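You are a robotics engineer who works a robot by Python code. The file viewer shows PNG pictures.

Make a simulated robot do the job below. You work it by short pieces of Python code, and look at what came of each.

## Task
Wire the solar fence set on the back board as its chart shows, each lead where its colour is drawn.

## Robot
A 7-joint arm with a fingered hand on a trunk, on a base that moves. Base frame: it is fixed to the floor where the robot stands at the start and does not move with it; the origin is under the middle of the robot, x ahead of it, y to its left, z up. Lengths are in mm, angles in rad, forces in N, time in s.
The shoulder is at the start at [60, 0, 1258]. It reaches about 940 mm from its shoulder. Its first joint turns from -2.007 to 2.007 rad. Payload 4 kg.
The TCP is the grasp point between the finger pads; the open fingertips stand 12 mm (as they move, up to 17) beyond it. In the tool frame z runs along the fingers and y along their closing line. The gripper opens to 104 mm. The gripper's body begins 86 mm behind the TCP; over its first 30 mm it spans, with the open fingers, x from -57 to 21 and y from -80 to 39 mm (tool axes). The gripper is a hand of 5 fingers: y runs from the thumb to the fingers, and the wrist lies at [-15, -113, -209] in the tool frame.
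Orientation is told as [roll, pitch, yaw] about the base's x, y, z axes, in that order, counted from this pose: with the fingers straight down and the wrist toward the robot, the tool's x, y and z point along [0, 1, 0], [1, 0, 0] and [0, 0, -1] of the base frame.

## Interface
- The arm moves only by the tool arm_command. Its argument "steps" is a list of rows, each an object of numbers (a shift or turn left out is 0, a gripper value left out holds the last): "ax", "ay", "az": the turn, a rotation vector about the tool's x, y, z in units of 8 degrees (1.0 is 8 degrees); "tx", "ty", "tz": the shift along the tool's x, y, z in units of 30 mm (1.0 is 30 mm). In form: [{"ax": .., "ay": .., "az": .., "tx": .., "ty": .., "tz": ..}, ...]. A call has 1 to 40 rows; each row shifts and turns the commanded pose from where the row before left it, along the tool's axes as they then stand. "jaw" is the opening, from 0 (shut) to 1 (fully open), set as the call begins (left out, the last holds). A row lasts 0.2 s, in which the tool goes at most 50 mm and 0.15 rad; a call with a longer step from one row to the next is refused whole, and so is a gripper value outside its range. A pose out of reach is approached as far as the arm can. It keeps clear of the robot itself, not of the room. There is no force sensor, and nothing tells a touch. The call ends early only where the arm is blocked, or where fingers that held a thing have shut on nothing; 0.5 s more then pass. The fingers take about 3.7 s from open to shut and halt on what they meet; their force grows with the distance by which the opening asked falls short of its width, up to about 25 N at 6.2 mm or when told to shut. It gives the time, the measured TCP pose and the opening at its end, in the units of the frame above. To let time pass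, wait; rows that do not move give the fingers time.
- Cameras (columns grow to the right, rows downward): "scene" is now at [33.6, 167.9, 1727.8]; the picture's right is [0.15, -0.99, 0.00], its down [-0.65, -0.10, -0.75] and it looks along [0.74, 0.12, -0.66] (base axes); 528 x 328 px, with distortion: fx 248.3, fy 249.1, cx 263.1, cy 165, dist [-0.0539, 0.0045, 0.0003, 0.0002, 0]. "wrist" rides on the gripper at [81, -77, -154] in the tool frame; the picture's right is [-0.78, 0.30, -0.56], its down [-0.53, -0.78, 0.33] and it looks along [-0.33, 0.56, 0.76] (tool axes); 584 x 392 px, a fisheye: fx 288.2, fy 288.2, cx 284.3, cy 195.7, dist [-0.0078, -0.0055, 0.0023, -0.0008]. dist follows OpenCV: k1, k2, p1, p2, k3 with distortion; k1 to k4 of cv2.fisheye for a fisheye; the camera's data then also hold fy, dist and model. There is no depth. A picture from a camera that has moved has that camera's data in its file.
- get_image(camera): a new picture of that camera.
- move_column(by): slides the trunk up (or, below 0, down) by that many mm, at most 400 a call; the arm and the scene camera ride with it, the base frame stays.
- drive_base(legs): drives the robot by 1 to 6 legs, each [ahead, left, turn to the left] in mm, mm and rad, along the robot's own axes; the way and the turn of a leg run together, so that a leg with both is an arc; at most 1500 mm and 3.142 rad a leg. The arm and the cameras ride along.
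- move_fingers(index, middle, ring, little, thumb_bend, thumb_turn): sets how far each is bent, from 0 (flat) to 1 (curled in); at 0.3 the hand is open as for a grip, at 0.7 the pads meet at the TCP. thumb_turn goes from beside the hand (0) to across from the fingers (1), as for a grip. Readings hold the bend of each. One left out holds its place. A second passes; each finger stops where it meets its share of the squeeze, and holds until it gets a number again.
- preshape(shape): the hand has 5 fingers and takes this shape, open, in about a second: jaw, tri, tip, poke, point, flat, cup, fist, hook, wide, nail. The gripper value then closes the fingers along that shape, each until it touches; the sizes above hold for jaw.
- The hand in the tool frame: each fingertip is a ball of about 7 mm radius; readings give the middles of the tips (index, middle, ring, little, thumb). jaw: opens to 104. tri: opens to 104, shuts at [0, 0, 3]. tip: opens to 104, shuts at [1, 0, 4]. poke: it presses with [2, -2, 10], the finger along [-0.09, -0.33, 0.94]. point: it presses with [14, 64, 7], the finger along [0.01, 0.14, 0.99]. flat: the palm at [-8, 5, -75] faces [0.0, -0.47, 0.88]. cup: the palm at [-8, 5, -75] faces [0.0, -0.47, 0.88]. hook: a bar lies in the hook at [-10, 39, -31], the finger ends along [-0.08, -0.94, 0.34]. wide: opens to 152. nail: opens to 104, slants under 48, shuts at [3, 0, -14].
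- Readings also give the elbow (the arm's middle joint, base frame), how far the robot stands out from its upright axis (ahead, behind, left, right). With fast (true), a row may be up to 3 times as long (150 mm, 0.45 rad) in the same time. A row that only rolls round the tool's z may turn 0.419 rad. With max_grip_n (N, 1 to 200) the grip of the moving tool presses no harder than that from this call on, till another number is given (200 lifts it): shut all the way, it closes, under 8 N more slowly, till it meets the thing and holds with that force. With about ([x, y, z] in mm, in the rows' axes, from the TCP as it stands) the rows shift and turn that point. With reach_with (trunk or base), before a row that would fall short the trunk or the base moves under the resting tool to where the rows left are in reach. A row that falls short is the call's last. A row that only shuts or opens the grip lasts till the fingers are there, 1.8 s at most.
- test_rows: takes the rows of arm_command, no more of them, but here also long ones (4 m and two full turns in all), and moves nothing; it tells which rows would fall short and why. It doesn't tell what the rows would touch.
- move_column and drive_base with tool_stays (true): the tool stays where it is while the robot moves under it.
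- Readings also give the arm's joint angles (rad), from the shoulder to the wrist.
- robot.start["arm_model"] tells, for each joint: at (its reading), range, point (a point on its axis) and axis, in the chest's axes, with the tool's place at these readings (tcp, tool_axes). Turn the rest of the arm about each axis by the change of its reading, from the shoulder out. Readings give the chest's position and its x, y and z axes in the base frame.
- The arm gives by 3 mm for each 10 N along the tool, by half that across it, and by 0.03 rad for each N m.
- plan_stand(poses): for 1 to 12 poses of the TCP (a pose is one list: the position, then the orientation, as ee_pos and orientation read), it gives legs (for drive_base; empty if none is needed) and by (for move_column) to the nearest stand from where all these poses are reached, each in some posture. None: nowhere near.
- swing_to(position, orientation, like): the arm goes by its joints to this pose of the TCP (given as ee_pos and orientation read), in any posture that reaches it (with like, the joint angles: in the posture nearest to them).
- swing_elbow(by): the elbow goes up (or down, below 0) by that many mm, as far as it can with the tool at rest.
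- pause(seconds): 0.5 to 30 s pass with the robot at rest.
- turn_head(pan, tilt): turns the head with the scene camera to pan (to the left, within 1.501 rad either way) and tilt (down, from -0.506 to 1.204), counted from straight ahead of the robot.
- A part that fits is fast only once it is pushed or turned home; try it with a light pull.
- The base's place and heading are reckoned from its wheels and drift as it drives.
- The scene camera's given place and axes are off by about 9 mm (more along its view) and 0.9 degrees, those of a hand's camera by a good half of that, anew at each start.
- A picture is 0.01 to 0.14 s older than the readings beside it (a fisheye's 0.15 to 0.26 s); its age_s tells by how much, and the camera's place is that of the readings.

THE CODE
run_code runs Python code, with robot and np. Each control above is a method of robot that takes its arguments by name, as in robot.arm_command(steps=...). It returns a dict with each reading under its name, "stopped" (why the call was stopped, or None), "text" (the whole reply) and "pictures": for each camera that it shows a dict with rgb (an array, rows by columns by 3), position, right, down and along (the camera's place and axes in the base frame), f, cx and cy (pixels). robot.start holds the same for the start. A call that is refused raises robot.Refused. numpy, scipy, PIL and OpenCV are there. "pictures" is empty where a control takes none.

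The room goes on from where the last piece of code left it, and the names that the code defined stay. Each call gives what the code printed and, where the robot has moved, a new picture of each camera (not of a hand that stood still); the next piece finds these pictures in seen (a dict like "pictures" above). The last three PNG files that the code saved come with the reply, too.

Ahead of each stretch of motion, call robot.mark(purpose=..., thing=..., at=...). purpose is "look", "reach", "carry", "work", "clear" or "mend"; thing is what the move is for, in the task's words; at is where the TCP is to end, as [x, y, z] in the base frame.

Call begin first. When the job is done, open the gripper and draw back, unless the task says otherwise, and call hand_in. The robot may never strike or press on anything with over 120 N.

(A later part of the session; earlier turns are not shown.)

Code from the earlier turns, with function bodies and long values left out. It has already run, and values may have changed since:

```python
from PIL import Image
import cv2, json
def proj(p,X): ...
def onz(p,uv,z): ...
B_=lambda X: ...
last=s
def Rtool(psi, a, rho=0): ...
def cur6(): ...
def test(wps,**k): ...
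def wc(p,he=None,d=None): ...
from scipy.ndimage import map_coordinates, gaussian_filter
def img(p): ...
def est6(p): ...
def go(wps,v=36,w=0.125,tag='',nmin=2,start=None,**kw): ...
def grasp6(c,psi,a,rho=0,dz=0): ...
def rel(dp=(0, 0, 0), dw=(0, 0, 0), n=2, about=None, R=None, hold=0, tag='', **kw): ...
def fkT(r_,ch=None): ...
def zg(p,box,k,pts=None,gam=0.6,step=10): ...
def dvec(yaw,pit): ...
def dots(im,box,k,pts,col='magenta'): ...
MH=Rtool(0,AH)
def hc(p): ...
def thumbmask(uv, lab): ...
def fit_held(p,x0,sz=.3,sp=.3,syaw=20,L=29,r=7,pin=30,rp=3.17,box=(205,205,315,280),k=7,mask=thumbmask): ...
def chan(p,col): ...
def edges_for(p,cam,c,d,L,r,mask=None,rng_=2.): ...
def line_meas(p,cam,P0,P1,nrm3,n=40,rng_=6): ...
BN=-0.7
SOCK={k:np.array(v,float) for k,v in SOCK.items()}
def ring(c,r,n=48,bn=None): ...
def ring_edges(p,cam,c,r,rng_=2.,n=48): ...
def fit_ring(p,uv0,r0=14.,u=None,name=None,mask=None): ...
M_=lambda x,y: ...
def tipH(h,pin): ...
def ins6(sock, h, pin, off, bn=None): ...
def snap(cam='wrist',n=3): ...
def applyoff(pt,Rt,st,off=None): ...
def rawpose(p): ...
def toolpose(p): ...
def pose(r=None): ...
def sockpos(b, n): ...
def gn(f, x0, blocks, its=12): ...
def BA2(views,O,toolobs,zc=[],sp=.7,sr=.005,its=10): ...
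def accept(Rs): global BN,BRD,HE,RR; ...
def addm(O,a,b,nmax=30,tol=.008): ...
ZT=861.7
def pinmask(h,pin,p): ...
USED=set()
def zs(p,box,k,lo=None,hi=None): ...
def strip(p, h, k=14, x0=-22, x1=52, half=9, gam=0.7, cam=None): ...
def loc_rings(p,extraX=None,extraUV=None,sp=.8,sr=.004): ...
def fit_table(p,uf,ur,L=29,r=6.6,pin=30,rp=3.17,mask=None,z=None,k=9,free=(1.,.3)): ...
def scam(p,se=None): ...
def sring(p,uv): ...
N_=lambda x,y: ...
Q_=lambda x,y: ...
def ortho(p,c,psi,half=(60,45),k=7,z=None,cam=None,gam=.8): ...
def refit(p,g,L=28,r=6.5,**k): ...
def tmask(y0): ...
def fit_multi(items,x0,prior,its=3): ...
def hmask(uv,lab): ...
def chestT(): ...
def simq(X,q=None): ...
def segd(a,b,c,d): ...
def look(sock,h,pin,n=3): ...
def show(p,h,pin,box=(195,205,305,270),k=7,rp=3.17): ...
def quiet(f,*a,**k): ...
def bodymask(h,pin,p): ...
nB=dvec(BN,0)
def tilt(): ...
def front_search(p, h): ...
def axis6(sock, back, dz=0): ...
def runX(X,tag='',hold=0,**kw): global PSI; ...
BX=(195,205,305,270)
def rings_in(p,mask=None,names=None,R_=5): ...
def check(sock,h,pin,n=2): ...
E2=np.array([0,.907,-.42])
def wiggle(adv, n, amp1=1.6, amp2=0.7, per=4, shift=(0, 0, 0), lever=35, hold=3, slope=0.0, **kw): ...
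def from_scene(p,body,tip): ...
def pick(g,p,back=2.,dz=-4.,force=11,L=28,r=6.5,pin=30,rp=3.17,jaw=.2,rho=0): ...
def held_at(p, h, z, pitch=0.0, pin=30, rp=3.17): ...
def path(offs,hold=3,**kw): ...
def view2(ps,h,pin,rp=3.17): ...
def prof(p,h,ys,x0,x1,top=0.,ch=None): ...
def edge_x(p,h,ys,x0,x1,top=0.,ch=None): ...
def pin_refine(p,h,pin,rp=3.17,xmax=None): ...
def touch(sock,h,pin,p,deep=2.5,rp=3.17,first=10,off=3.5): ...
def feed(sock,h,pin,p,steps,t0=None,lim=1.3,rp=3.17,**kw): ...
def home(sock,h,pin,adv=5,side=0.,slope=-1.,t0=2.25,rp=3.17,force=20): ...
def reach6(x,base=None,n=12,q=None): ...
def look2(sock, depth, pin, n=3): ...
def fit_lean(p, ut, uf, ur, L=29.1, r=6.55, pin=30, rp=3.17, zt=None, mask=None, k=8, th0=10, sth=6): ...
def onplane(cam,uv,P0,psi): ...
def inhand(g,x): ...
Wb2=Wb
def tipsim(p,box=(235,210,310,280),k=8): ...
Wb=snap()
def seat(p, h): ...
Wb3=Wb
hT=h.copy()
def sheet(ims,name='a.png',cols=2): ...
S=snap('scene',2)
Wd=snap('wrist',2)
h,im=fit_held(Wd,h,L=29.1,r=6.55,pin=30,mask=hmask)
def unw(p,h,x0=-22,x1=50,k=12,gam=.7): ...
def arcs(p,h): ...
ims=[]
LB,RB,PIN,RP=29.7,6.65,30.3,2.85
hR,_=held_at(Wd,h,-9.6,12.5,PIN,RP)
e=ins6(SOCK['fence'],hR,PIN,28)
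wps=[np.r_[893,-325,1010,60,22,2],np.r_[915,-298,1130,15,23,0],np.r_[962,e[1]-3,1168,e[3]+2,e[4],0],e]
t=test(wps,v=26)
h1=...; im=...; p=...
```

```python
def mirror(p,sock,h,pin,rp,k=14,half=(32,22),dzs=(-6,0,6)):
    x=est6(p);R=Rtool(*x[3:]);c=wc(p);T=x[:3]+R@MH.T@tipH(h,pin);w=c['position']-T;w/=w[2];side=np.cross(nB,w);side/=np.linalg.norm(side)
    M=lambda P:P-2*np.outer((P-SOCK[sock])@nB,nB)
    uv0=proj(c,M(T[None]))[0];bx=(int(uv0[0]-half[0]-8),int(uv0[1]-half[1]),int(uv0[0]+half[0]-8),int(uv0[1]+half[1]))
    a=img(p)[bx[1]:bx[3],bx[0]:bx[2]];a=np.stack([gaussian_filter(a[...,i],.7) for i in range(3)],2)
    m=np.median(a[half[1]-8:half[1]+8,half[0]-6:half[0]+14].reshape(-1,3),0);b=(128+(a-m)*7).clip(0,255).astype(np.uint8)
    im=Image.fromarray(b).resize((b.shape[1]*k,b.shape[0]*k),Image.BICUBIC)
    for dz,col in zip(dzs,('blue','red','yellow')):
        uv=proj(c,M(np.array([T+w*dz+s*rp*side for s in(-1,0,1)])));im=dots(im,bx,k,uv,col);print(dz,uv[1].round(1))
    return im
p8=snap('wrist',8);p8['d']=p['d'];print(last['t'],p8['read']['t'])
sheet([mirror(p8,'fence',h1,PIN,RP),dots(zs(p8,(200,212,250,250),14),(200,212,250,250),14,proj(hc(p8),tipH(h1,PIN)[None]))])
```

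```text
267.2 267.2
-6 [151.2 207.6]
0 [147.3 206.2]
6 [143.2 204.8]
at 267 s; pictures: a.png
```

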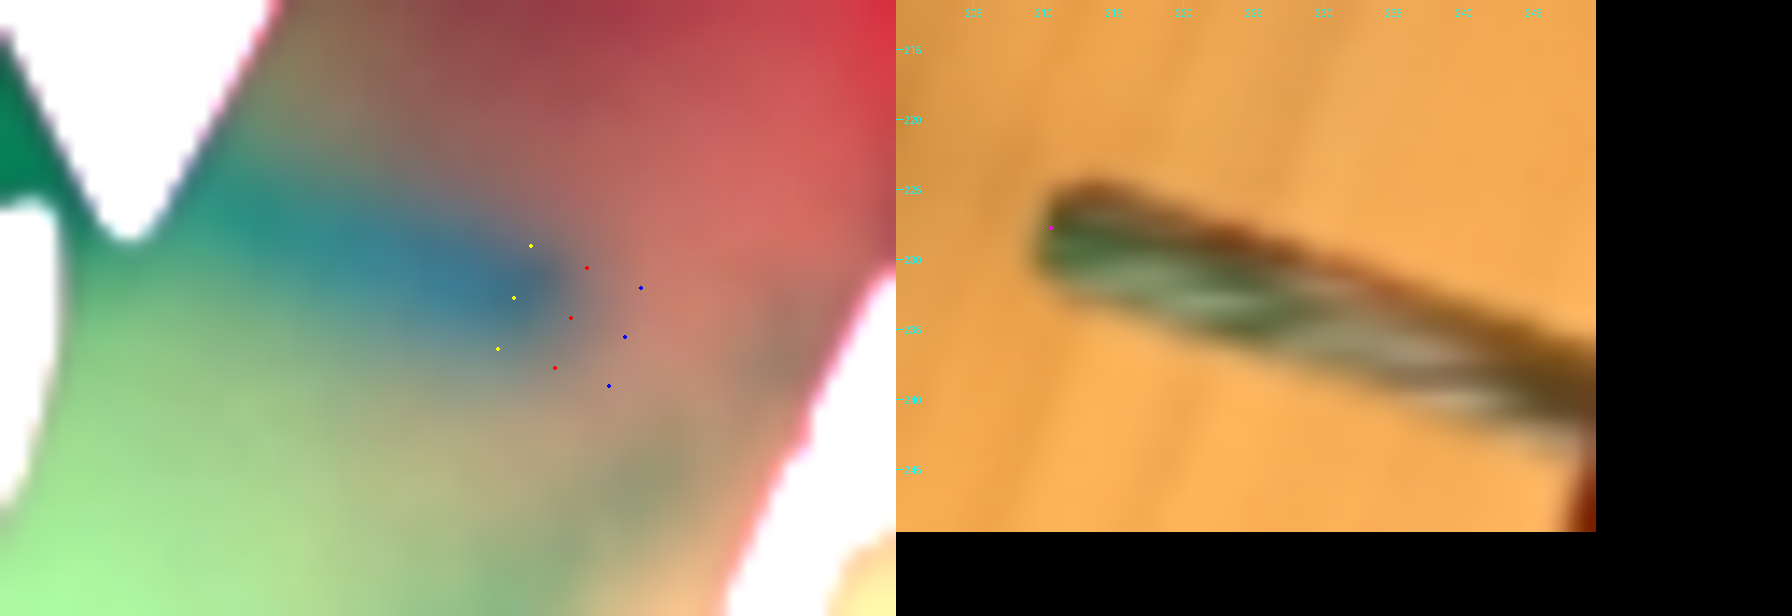

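```python
PIN=30.6;hR,_=held_at(p8,h1,-9.6,13.1,PIN,RP);hR[5]=LB;hR=pin_refine(p8,hR,PIN,RP)
robot.mark(purpose='work',thing='red lead, second plug, into FENCE',at=B_(ins6(SOCK['fence'],hR,PIN,-PIN)[:3]).round().tolist())
a,b,hR=touch('fence',hR,PIN,p,deep=3.5,rp=RP)
```

```text
held [ 5.88 -0.75 -9.6   4.35 13.1  29.76  6.67] rms 0.13 40 tip [50.02  2.61  0.7 ]
pin angle 0.6 score 1.21
t 269.8 to face [ 3.3   1.04 -0.25  0.28  0.07  0.2 ] slip 0.03 dy,dyaw [0.01 0.36] depth -3.27 tilt 2.14 6.8 [0.1, 11.3, 4.2] [0.1, -12.5, 2.5]
      in-picture offset -1.15
pin angle 0.3 score 1.32
tip [50.052  2.107  0.702] -> [50.068  2.138  0.702]
t 271.4 to face [-4.03  1.91  0.01  0.33 -0.23 -0.32] slip -0.35 dy,dyaw [0.1  2.32] depth 3.68 tilt 2.2 6.9 [0.1, 11.3, 4.2] [0.1, -12.5, 2.5]
      in-picture offset -1.81
at 271 s; pictures: scene, wrist, a.png
```

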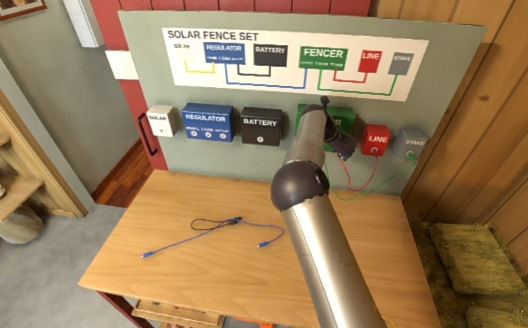

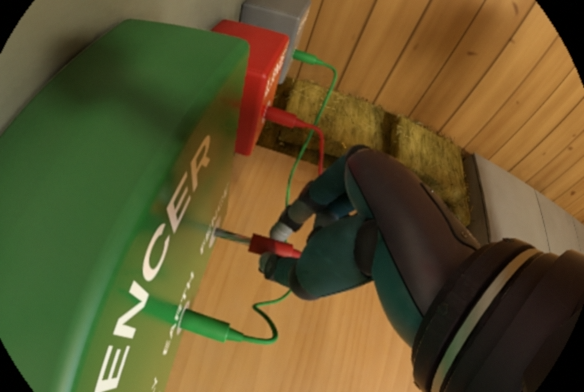

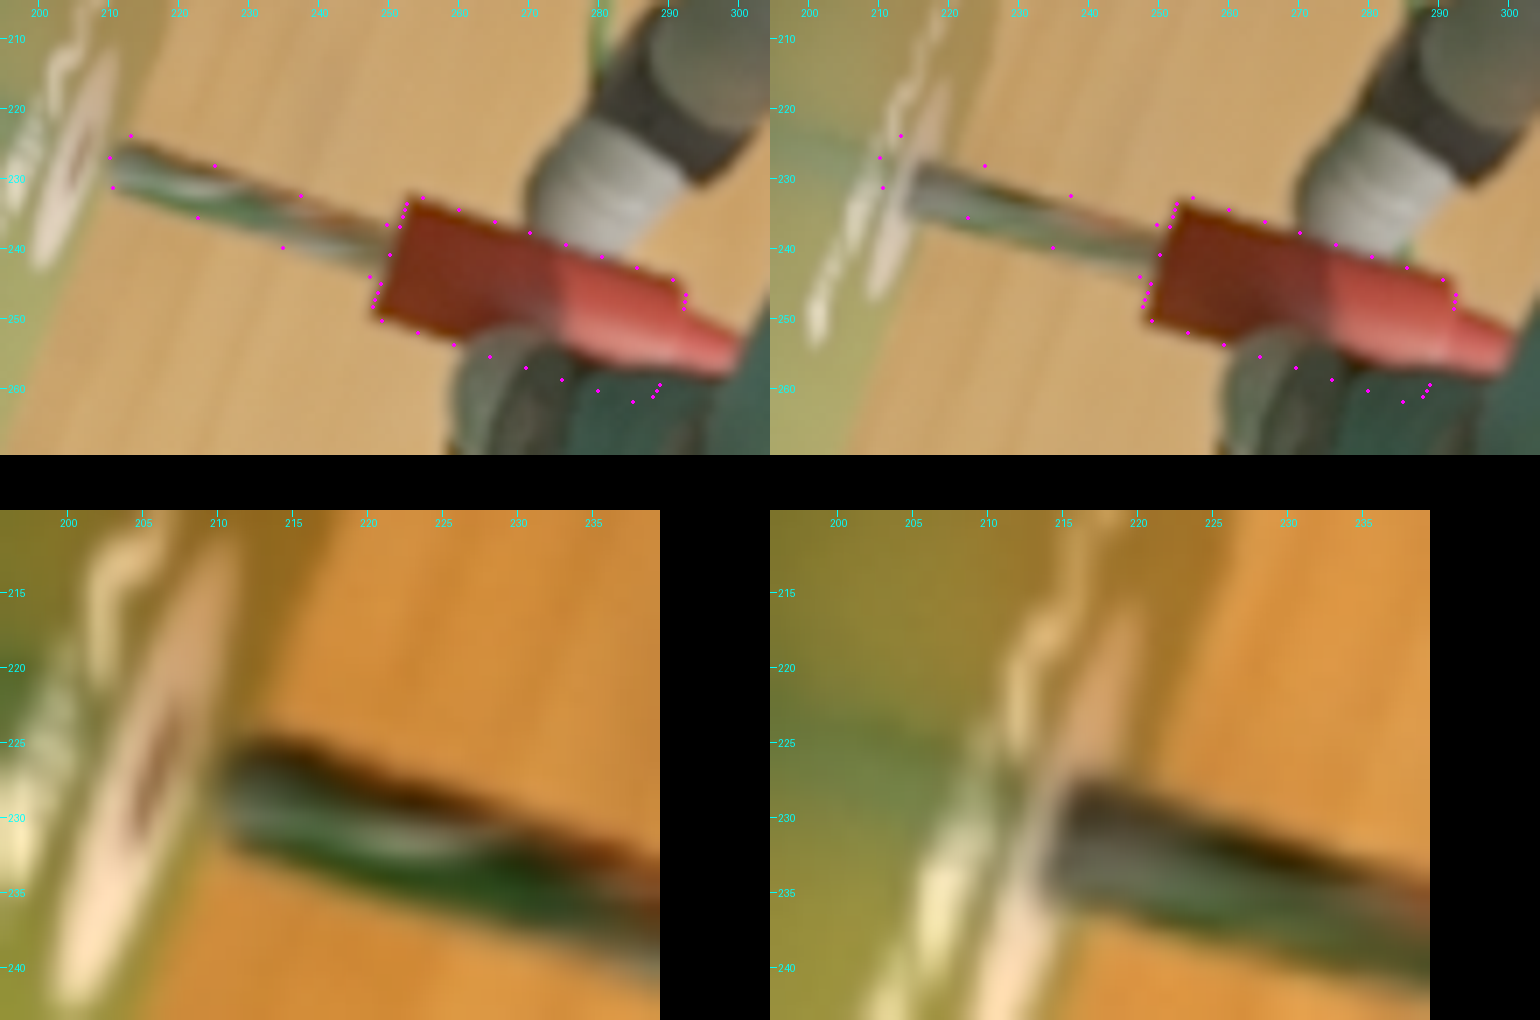

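```python
T0=2.17
wiggle(7,6,amp1=1.2,amp2=.6,shift=E2*1.4,hold=2,max_grip_n=8);p=check('fence',hR,PIN);seat(p,p['h']);sheet([show(p,hR,PIN,box=BX,rp=RP),tipsim(p)])
```

```text
t 273.1 to face [-10.06   0.68   1.7    0.27   0.01   0.01] slip -0.27 dy,dyaw [-0.44  0.43] depth 9.79 tilt 2.14 6.9 [1.8, 10.5, 5.3] [0.1, -12.5, 2.5]
      in-picture offset -0.34
seat -2.3 sep 23.2 along -0.8 skew -2.5
273.1 [0.65, 0.98, 0.99, 1.0, 0.66, 1.0] 6.9 [[4.6, -10.5, -3.2], [1.6, 12.5, -2.0]]
at 273 s; pictures: scene, wrist, a.png
```

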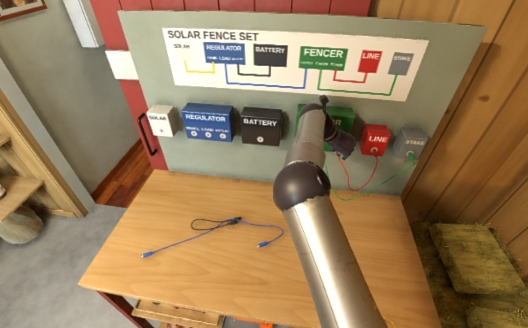

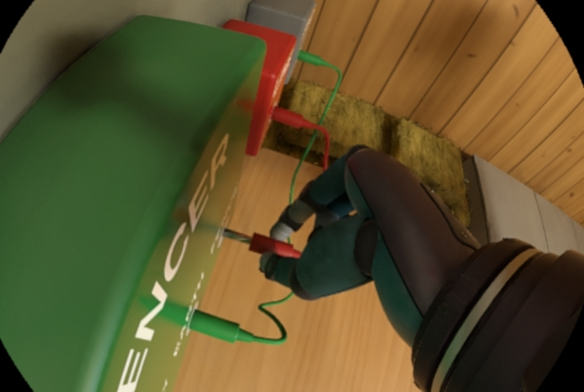

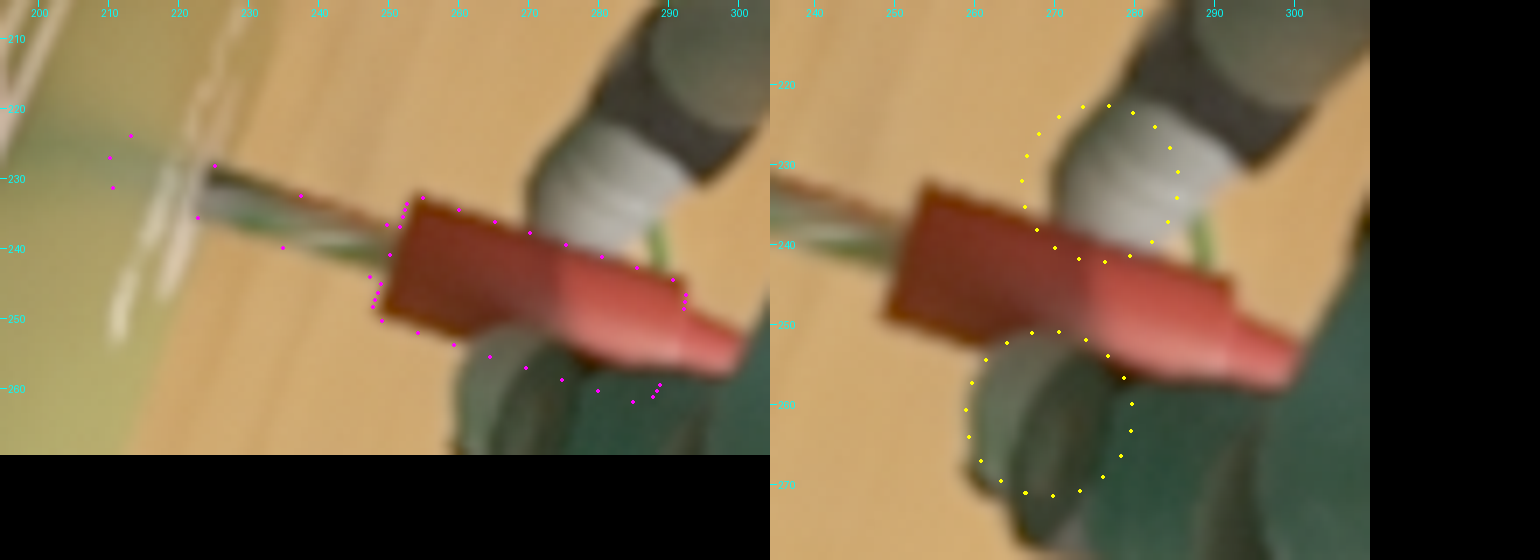

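```python
wiggle(8,8,amp1=1.3,amp2=.6,hold=2,max_grip_n=11);p=check('fence',hR,PIN);seat(p,p['h']);print(p.get('rings',{}).keys());sheet([show(p,hR,PIN,box=BX,rp=RP),tipsim(p)])
```

```text
Traceback (most recent call last):
  File "code64", line 11, in check
    quiet(rings_in,p,bodymask(h0,pin+10,p),[k for k in SN if abs(SOCK[k][1]-SOCK[sock][1])<160]);quiet(loc_rings,p)
                                                                                                 ~~~~~^^^^^^^^^^^^^
  File "code60", line 4, in quiet
    with contextlib.redirect_stdout(io.StringIO()): return f(*a,**k)
                                                           ~^^^^^^^^
  File "code49", line 9, in loc_rings
    o=least_squares(f,np.zeros(6),loss='soft_l1');p['d']=o.x*U6;print('d',o.x.round(2))
  File "code49", line 7, in f
    for n,g in p['rings'].items(): res.append(((proj(c,ring(SOCK[n],RR))-g['E'])*g['n']).sum(1)[g['ok']]/.4)
               ~^^^^^^^^^
KeyError: 'rings'
at 275 s; pictures: scene, wrist
```

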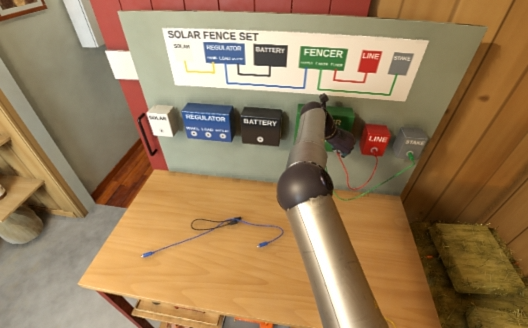

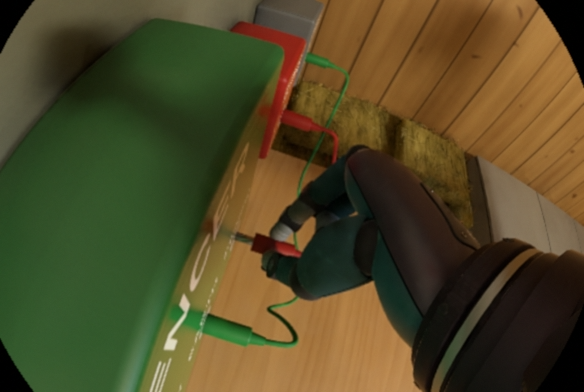

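```python
_loc_rings=loc_rings;DL=[b['d'].copy()]
def loc_rings(p,**k):
    if p.get('rings'): _loc_rings(p,**k);DL[0]=p['d'].copy()
    else: p['d']=DL[0].copy();print('no ring')
p=check('fence',hR,PIN);seat(p,p['h']);sheet([show(p,hR,PIN,box=BX,rp=RP),tipsim(p)])
```

```text
t 275.3 to face [-19.5   -0.12   0.65  -0.02   0.07  -0.21] slip -1.82 dy,dyaw [-0.68  0.42] depth 17.68 tilt 1.86 6.5 [0.7, 10.2, 4.2] [-0.6, -12.2, 1.6]
      in-picture offset -0.26
seat -2.4 sep 22.6 along -0.5 skew -1.6
275.3 [0.66, 1.0, 1.0, 1.0, 0.67, 1.0] 6.5 [[3.0, -10.2, -3.0], [0.5, 12.2, -1.6]]
at 275 s; pictures: a.png
```

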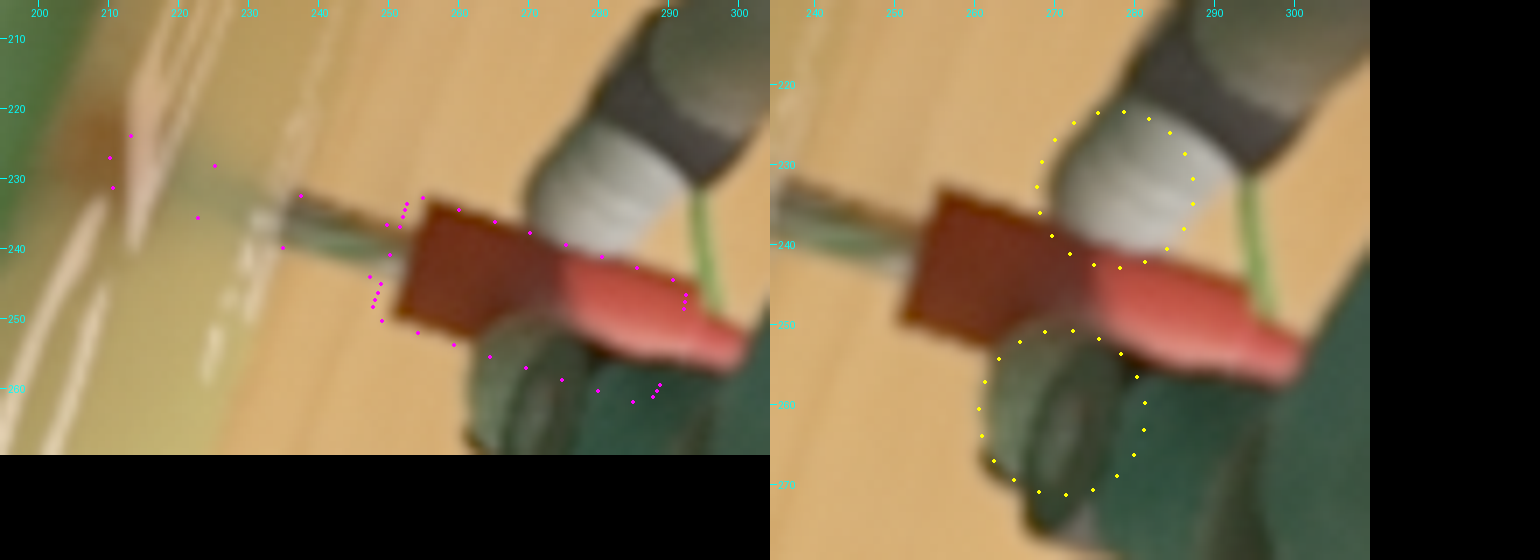

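```python
wiggle(10,8,amp1=1.2,amp2=.6,slope=-.6,hold=2,max_grip_n=13);p=check('fence',hR,PIN);seat(p,p['h']);sheet([show(p,hR,PIN,box=BX,rp=RP),tipsim(p)])
```

```text
t 277.7 to face [-26.82   0.51  -1.69  -0.15  -0.29  -0.23] slip -7.85 dy,dyaw [1.03 0.74] depth 18.97 tilt 0.59 7.1 [1.2, 9.0, 3.9] [0.7, -11.3, 2.0]
      in-picture offset -0.26
seat -6.6 sep 20.4 along 6.5 skew 1.0
277.7 [0.68, 0.98, 0.99, 1.0, 0.67, 1.0] 7.1 [[3.3, -9.0, -2.4], [1.7, 11.3, -1.2]]
at 278 s; pictures: scene, wrist, a.png
```

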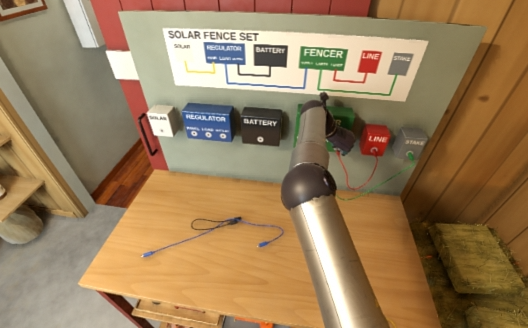

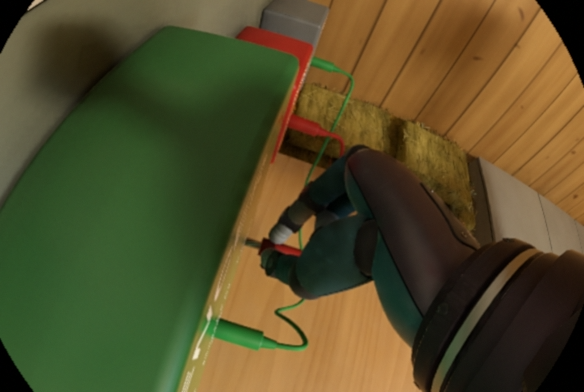

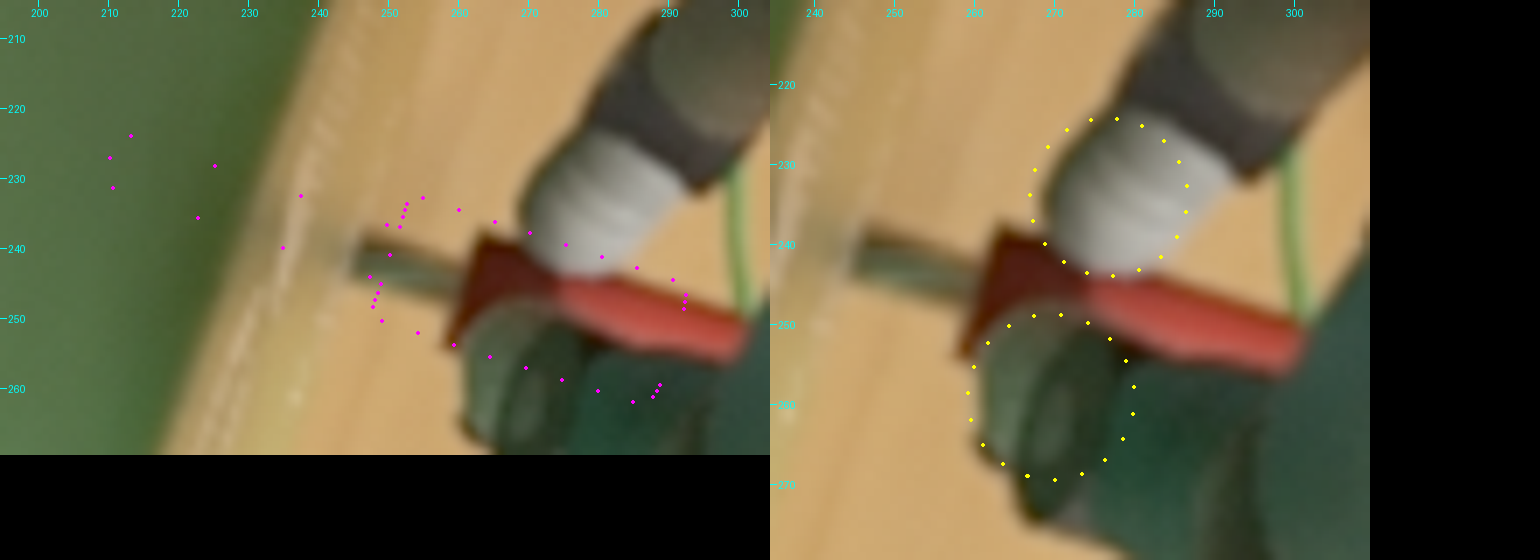

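```python
def regrip(sock,depth,pin,over,zh=-4.5,behind=4,a=36):
    tg=grasp6(SOCK[sock]-(pin-depth+LB/2+behind)*nB,BN,a,dz=-zh-2.7)
    robot.mark(purpose='work',thing='plug in %s: deeper grip to push it home'%sock.upper(),at=B_(tg[:3]).round().tolist())
    quiet(rel,-nB*over,n=1,hold=2,jaw=.18)
    q=snap('wrist',1);q['d']=DL[0].copy();print(last['fingertips'][::4],tilt(),est6(q))
    quiet(go,[tg],v=6,start=est6(q),hold=2)
    return look2(sock,depth,pin)
q,h2,im=regrip('fence',19,PIN,4.5);im.save('a.png')
```

```text
[[1.3, 16.0, 3.5], [0.1, -17.0, 2.2]] 2.2809887650487677 [1051.822 -277.088 1164.466   -4.277   22.908    0.124]
axis in hand [ 8.35  0.28 -6.51  0.17  0.12 29.7   6.65] [[1.3, 16.0, 3.5], [0.1, -17.0, 2.2]] tilt 2.12
held [ 8.33  0.39 -6.51 -0.27  0.12 29.69  6.58] rms 0.19 42 tip [53.78  0.18 -6.41]
depth 18.98
at 280 s; pictures: scene, wrist, a.png
```

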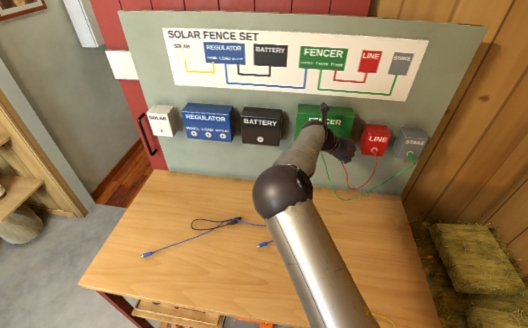

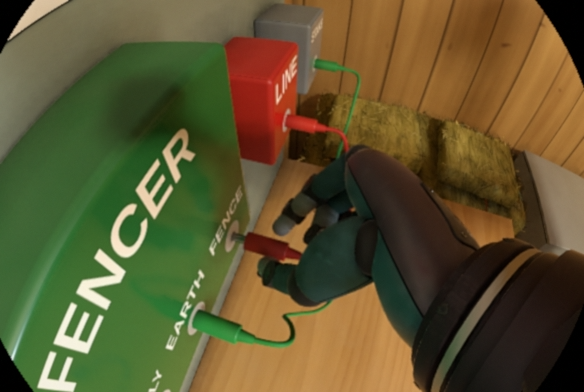

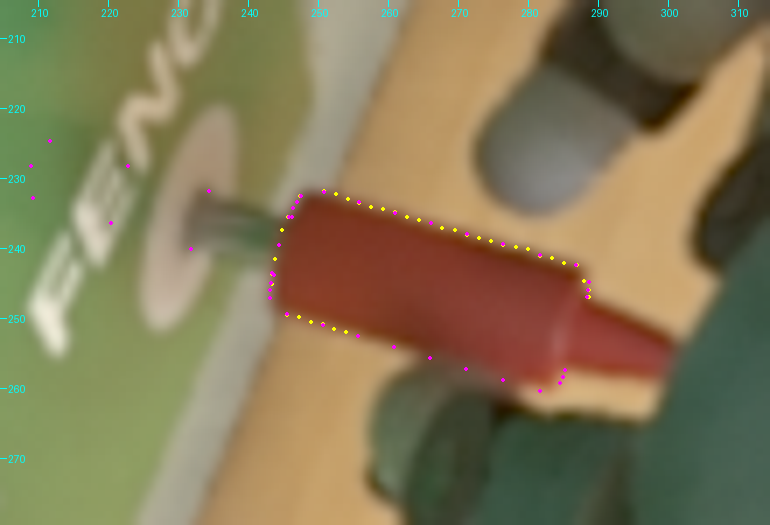

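```python
robot.mark(purpose='work',thing='red lead, second plug, into FENCE',at=B_(axis6('fence',18,1.5)[:3]).round().tolist())
quiet(rel,[.5,0,-2.4],n=1,hold=3,jaw=0.0,max_grip_n=18)
q,h2,im=look2('fence',19,PIN);hR=h2.copy();hR[5]=LB;T0=2.15;sv=seat(q,h2);q['lat']=0
if sv>-1.5: p=feed('fence',hR,PIN,q,[(8,-.8),(7,-.3)],lim=1.9,rp=RP)
else: tipsim(q).save('a.png')
```

```text
axis in hand [ 9.25  0.47 -3.65  0.34  0.07 29.7   6.65] [[1.2, 9.8, 4.3], [-1.1, -14.4, 3.4]] tilt 2.34
held [ 9.36 -0.24 -3.65  1.29  0.07 29.98  6.72] rms 0.18 43 tip [54.8   0.79 -3.6 ]
depth 19.11
seat 4.8 sep 24.3 along -7.0 skew -4.3
t 284.3 to face [-24.94   0.4    0.2   -1.25   0.11   0.03] slip -4.93 dy,dyaw [-0.48 -0.87] depth 20.01 tilt 0.37 10.2 [1.2, 9.8, 4.3] [-2.8, -12.2, 1.5]
      in-picture offset -0.8
t 286.5 to face [-32.09  -0.72   0.51  -1.48   0.01   0.06] slip -3.83 dy,dyaw [-1.51 -1.76] depth 28.27 tilt 0.78 10.1 [1.2, 9.8, 4.3] [-0.3, -11.3, 2.3]
      in-picture offset -0.56
at 287 s; pictures: scene, wrist, a.png
```

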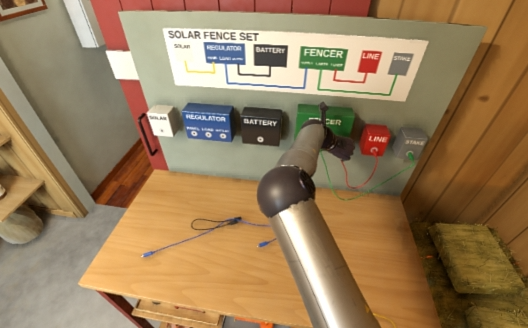

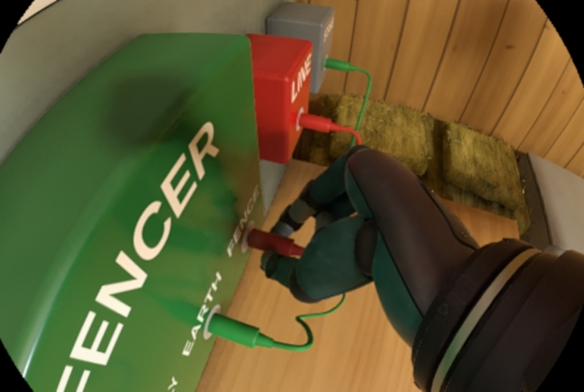

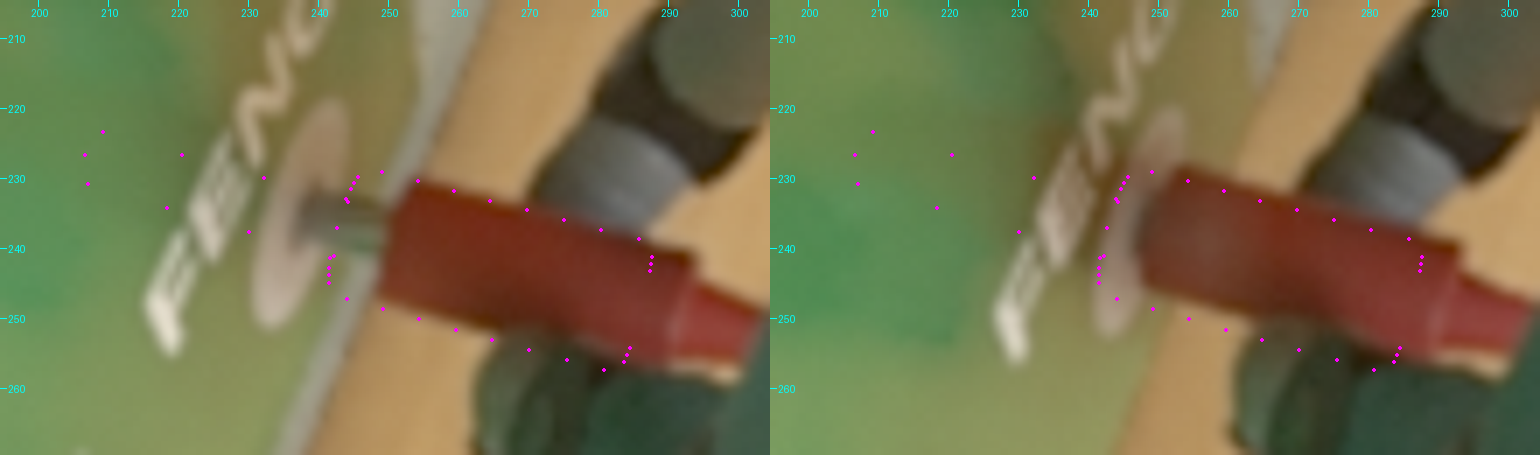

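```python
def home(sock,h,pin,adv=5,side=0.,slope=-1.,t0=2.25,rp=3.17,force=20,pull=3.2):
    wiggle(adv,5,amp1=1.0,amp2=.5,shift=[0,side,0],slope=slope,hold=2,max_grip_n=force);a=check(sock,h,pin,3)
    bx=(230,215,285,260)
    if t0-tilt()<1.9 or a['depth']<pin-1.2:
        print('not yet home');sheet([show(a,h,pin,box=BX,rp=rp),zs(a,bx,14)]);return a,None
    back=(t0-tilt())*3.2+pull
    quiet(rel,-nB*back+[0,-side,-slope],n=3,hold=3);b=check(sock,h,pin,3)
    sheet([show(p,h,pin,box=BX,rp=rp) for p in (a,b)]+[zs(p,bx,14) for p in(a,b)]);return a,b
a,b=home('fence',hR,PIN,adv=6.5,side=0,slope=-.3,t0=2.15,rp=RP)
```

```text
t 288.0 to face [-35.33  -0.62   1.86  -1.01   0.25  -0.2 ] slip 5.51 dy,dyaw [-1.86 -0.27] depth 40.83 tilt -0.24 10.1 [1.2, 9.8, 4.3] [-0.3, -11.3, 2.3]
      in-picture offset -0.38
t 289.3 to face [-32.41  -1.47   0.68  -1.42  -0.09  -0.15] slip -1.79 dy,dyaw [-2.01 -1.75] depth 30.62 tilt 2.53 10.3 [1.2, 9.8, 4.3] [3.5, -12.5, 2.9]
      in-picture offset -0.23
at 289 s; pictures: scene, wrist, a.png
```

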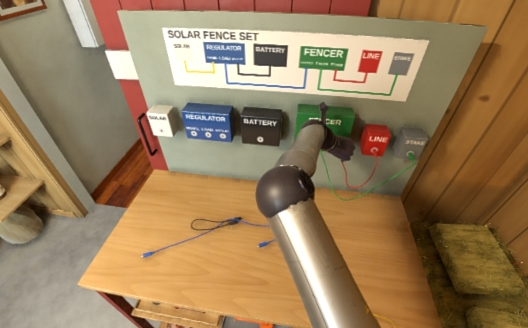

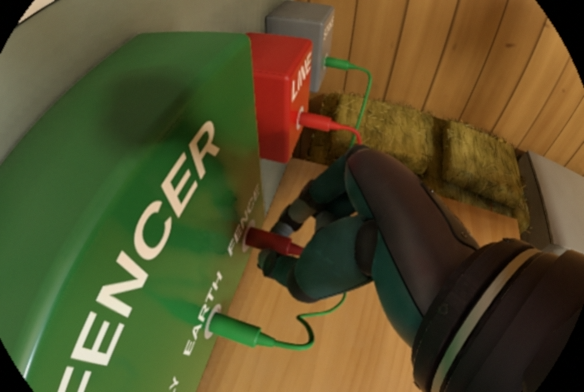

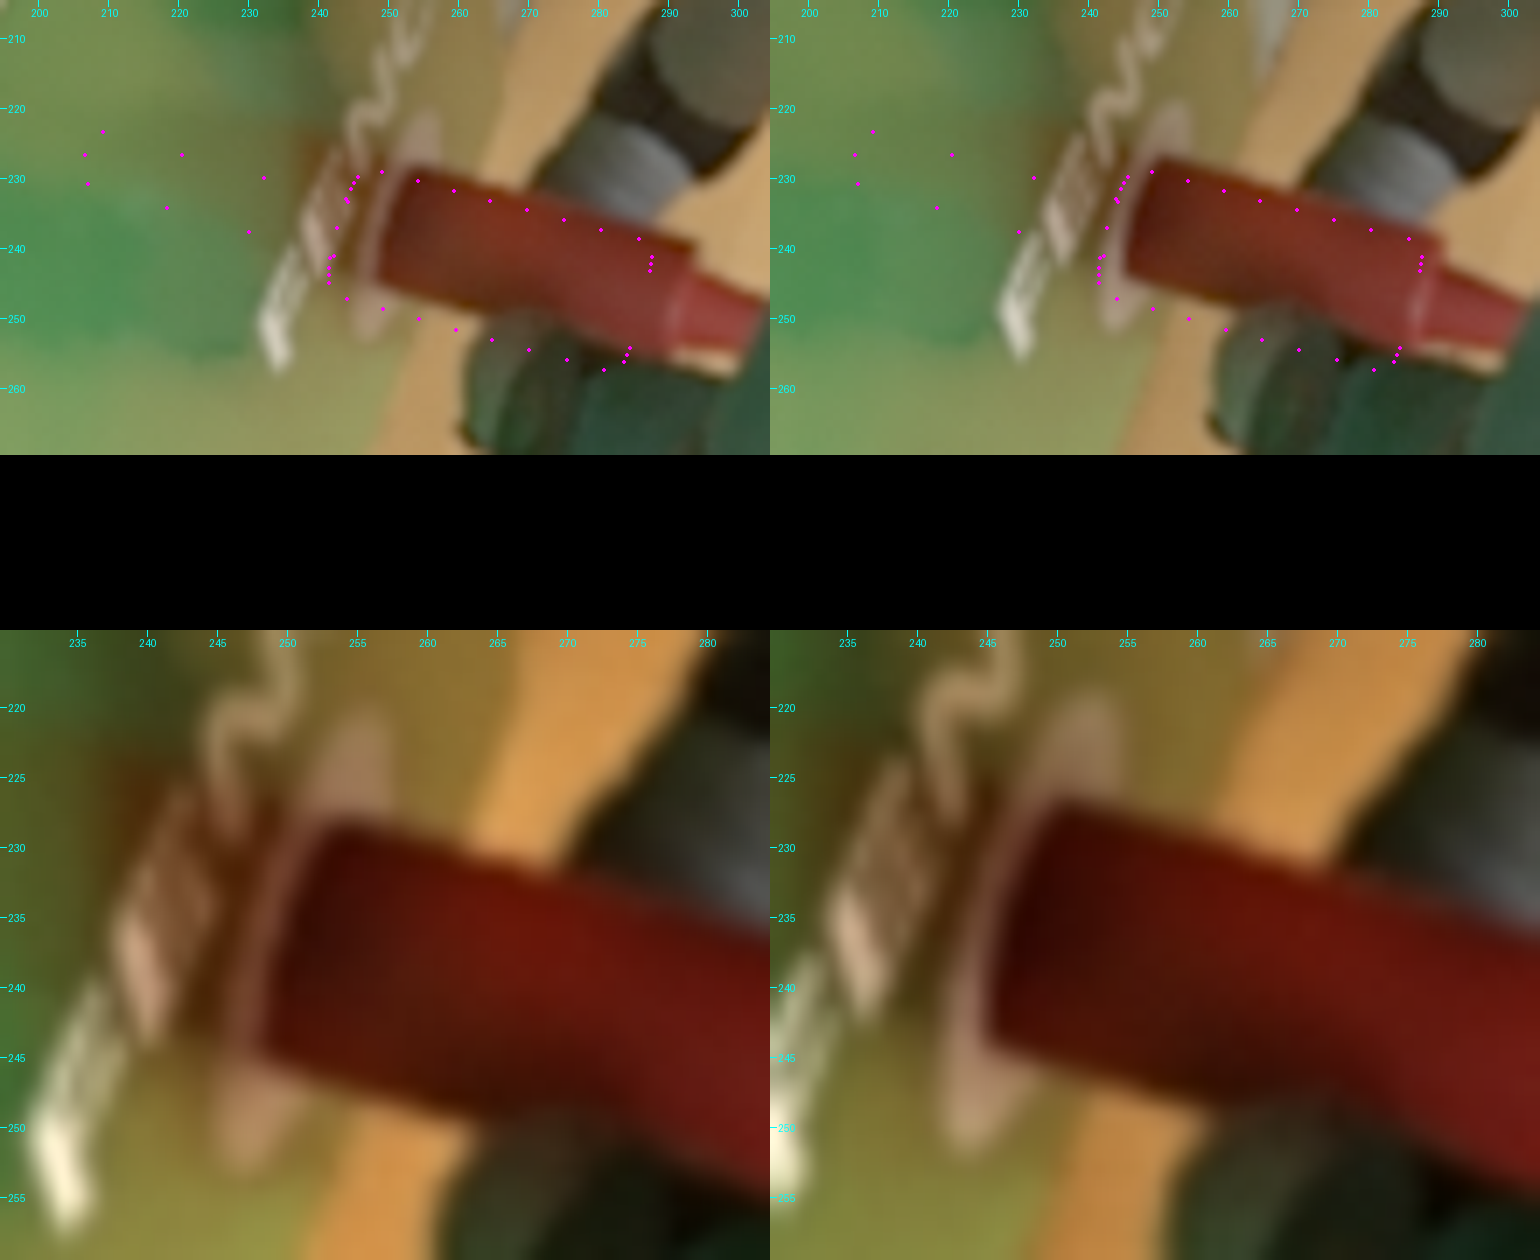

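```python
c0=cur6()
robot.mark(purpose='clear',thing='red lead plug in FENCE',at=B_(c0[:3]+[-14,0,32]).round().tolist())
rel(nB*1.2,n=1,hold=3,jaw=0.23);print(last['fingertips'][::4],tilt());USED.add('fence')
S=snap('scene',4)
sheet([zs(S,(130,200,300,270),11),zg(Wb,(0,0,120,160),5),zg(Wb2,(0,0,160,130),6)],cols=1) if False else sheet([zs(S,(130,200,300,270),11)])
```

```text
t 290.7 pose [1052.8 -277.  1158.    -0.5   36.1    0.1] gap 25.3 q [-0.592, 1.121, -0.901, 1.031, 0.003, 0.773, 2.059] elbow [ 583.  -94. 1410.] chest [ 261. -264. 1258.]
[[0.5, 20.7, 4.8], [-0.3, -21.0, 2.8]] 2.1151812505377596
at 291 s; pictures: scene, wrist, a.png
```

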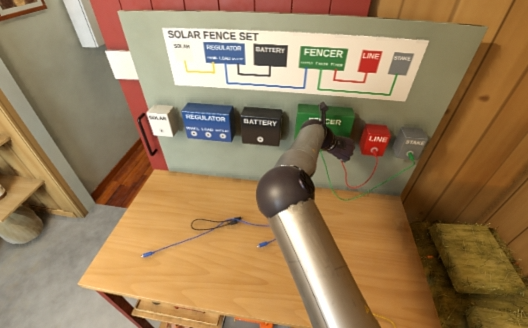

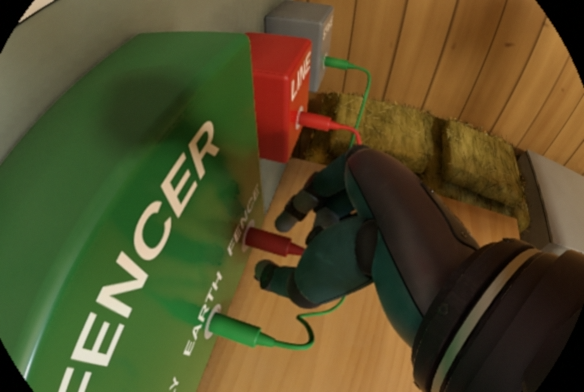

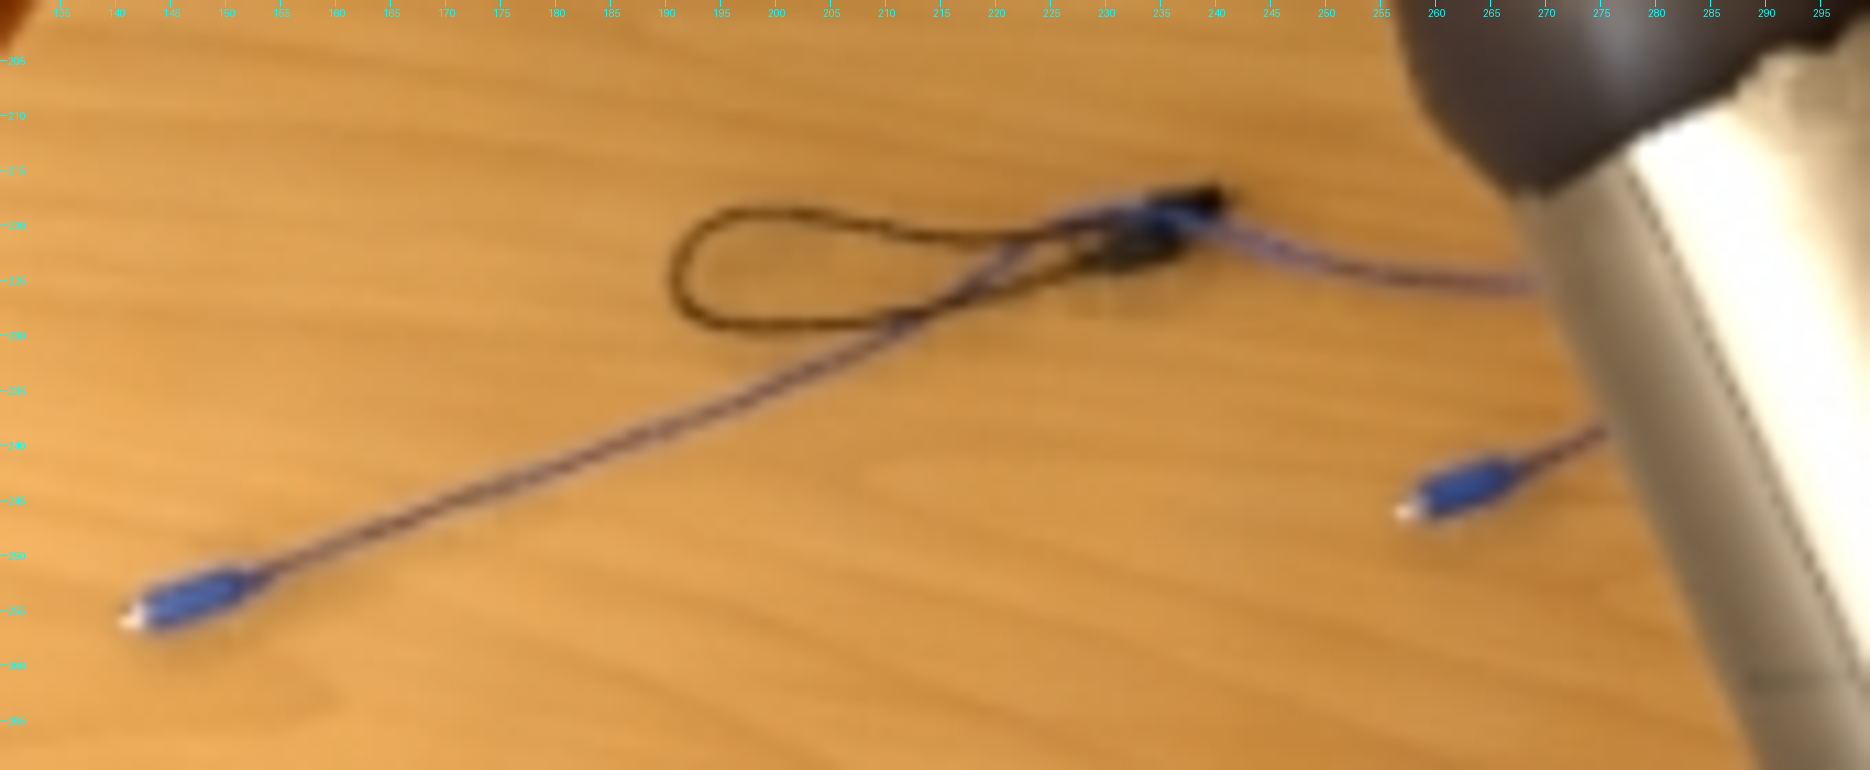

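```python
k1=from_scene(S,(237.3,218),(242,217.5));k2=from_scene(S,(233.3,222),(238,221));b1=from_scene(S,(147,254),(141,256));b2=from_scene(S,(262.8,244),(257,246));print(k1,k2,b1,b2)
for uv in [(191,225),(199,218.7),(198,229),(214,228),(222,221.5),(230,219),(245,222),(268,225.6)]: print(uv,onz(scam(S),np.array(uv,float),ZT+3).round())
for vb in (100,250,400):
  for zb in (1258,1400):
    for psi in (-75,-60,-45):
        r=[reach6(grasp6([885,110,868],psi,a),base=[275,vb,zb],n=6) for a in(36,22)]
        print(vb,zb,psi,[None if x is None else (float(x[0]),float(x[1][5])) for x in r])
```

```text
[904.918  87.988 868.7   -73.908   0.   ] [882.765  99.907 868.7   -66.709   0.   ] [692.02  385.91  868.7   121.474   0.   ] [800.736 -35.144 868.7   119.543   0.   ]
(191, 225) [844. 270. 865.]
(199, 218.7) [880. 247. 865.]
(198, 229) [830. 235. 865.]
(214, 228) [845. 172. 865.]
(222, 221.5) [881. 148. 865.]
(230, 219) [898. 118. 865.]
(245, 222) [893.  53. 865.]
(268, 225.6) [889. -44. 865.]
100 1258 -75 [(0.21, 1.8), (0.2, -1.81)]
100 1258 -60 [(0.41, -1.6), (0.29, -1.72)]
100 1258 -45 [(0.48, -1.52), (0.57, -1.44)]
100 1400 -75 [None, None]
100 1400 -60 [None, None]
100 1400 -45 [(0.5, -1.51), (0.47, -1.41)]
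250 1258 -75 [(0.37, -1.64), (0.34, -1.67)]
250 1258 -60 [(0.46, -1.55), (0.54, -1.47)]
250 1258 -45 [(0.68, -1.13), (0.75, -1.26)]
250 1400 -75 [None, None]
250 1400 -60 [(0.33, -1.52), (0.28, -1.54)]
250 1400 -45 [(0.68, -1.33), (0.63, -1.37)]
400 1258 -75 [(0.48, -1.53), (0.35, -1.62)]
400 1258 -60 [(0.7, -1.23), (0.6, 1.25)]
400 1258 -45 [(0.79, -1.22), (0.88, 0.97)]
400 1400 -75 [None, None]
400 1400 -60 [(0.04, 1.26), None]
400 1400 -45 [(0.66, -1.19), (0.51, -1.1)]
at 291 s; pictures: none, as the robot has not moved
```

```python
COL='b';g=b2.copy();g[:2]+=[2.2,1.5];c0=cur6()
hv=grasp6(g[:3]+12*dvec(g[3]+90,0),g[3]-3,36,dz=36)
wps=[c0+[-14,0,32,0,0,0],c0+[-85,15,42,6,0,0],np.r_[850,-150,1070,70,36,0],hv+[2,-8,45,-6,0,0],hv]
t=test(wps)
if 'would fall short' not in t['text']:
    robot.mark(purpose='reach',thing='blue lead, first plug',at=B_(g[:3]).round().tolist())
    go(wps,hold=3,jaw=.2)
    W=snap();sheet([zg(W,(225,215,315,280),9),zg(W,(40,40,260,160),4)])
```

```text
21 rows: every row is in reach
fingertips at the last pose, as now bent (base frame): [[686.0, 432.0, 905.0], [708.0, 392.0, 944.0], [722.0, 381.0, 939.0], [731.0, 374.0, 937.0], [667.0, 397.0, 905.0]]
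t 295.6 pose [792.9 -44.3 908.2 116.5  35.9  -0.2] gap 22.3 q [-0.38, 1.182, -0.298, 1.66, -1.15, -0.934, 1.401] elbow [ 622. -150. 1390.] chest [ 260. -265. 1256.]
   err [-1.01 -2.59  0.8  -0.05 -0.13 -0.17] tilt 1.86
at 296 s; pictures: scene, wrist, a.png
```

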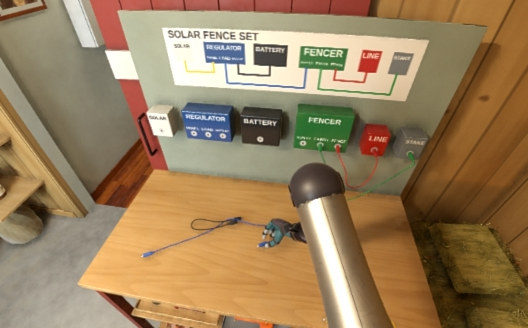

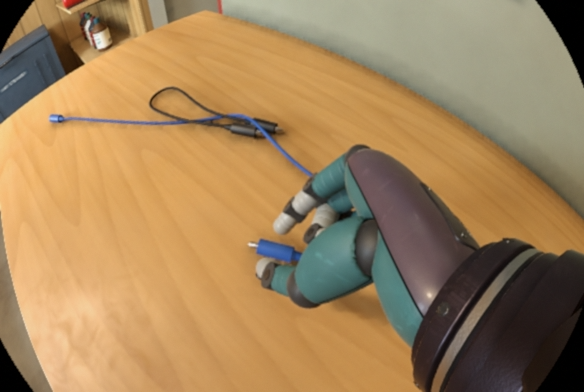

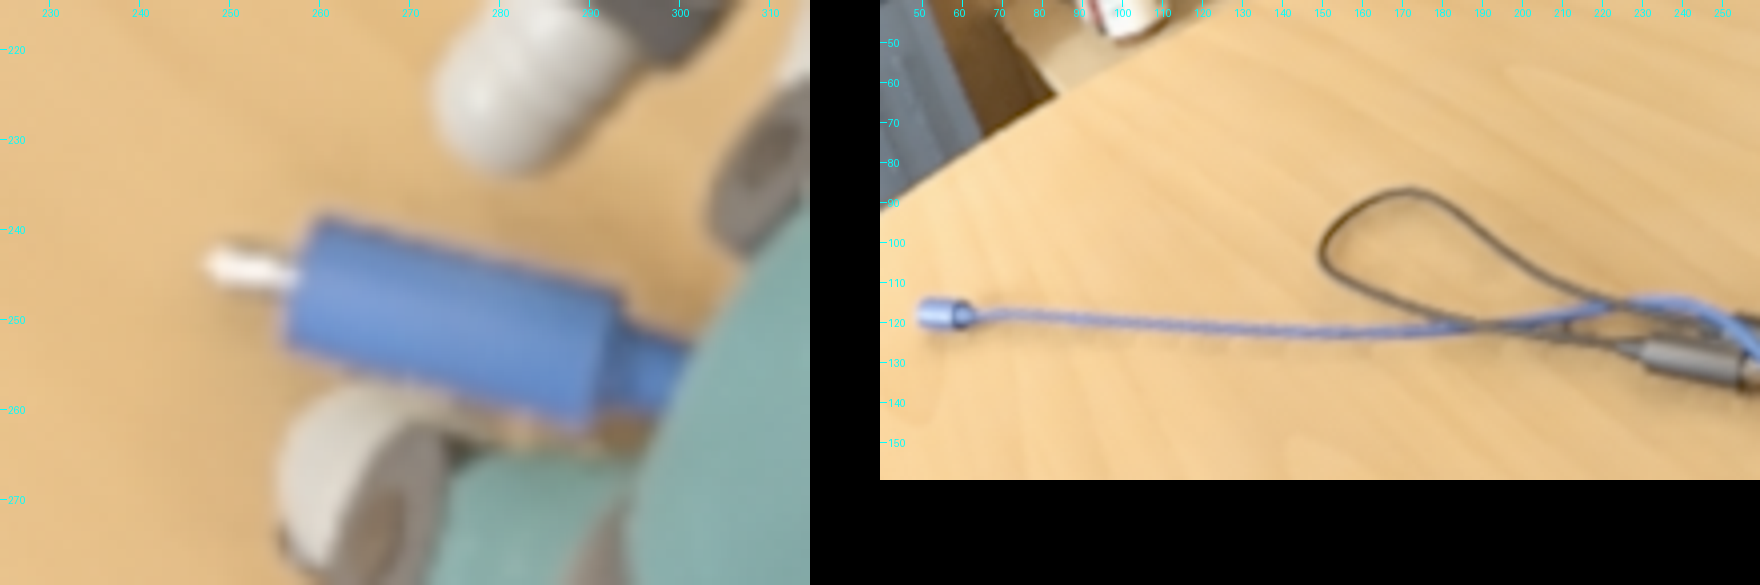

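```python
g,im=fit_table(W,(258.5,245.7),(291.5,254.5),L=27.3,r=6.5,pin=9,rp=2,mask=tmask(256));g,im=refit(W,g,L=27.3,r=6.5,pin=9,rp=2,mask=tmask(256))
WK=W;sheet([im,zg(W,(180,100,310,160),9)],cols=1)
```

```text
plug [802.08 -32.3  118.    28.35   6.57] from [802.3 -32.6 117.8] rms 0.3 43
plug [802.09 -32.3  118.    28.37   6.57] from [802.1 -32.3 118. ] rms 0.31 43
at 296 s; pictures: a.png
```

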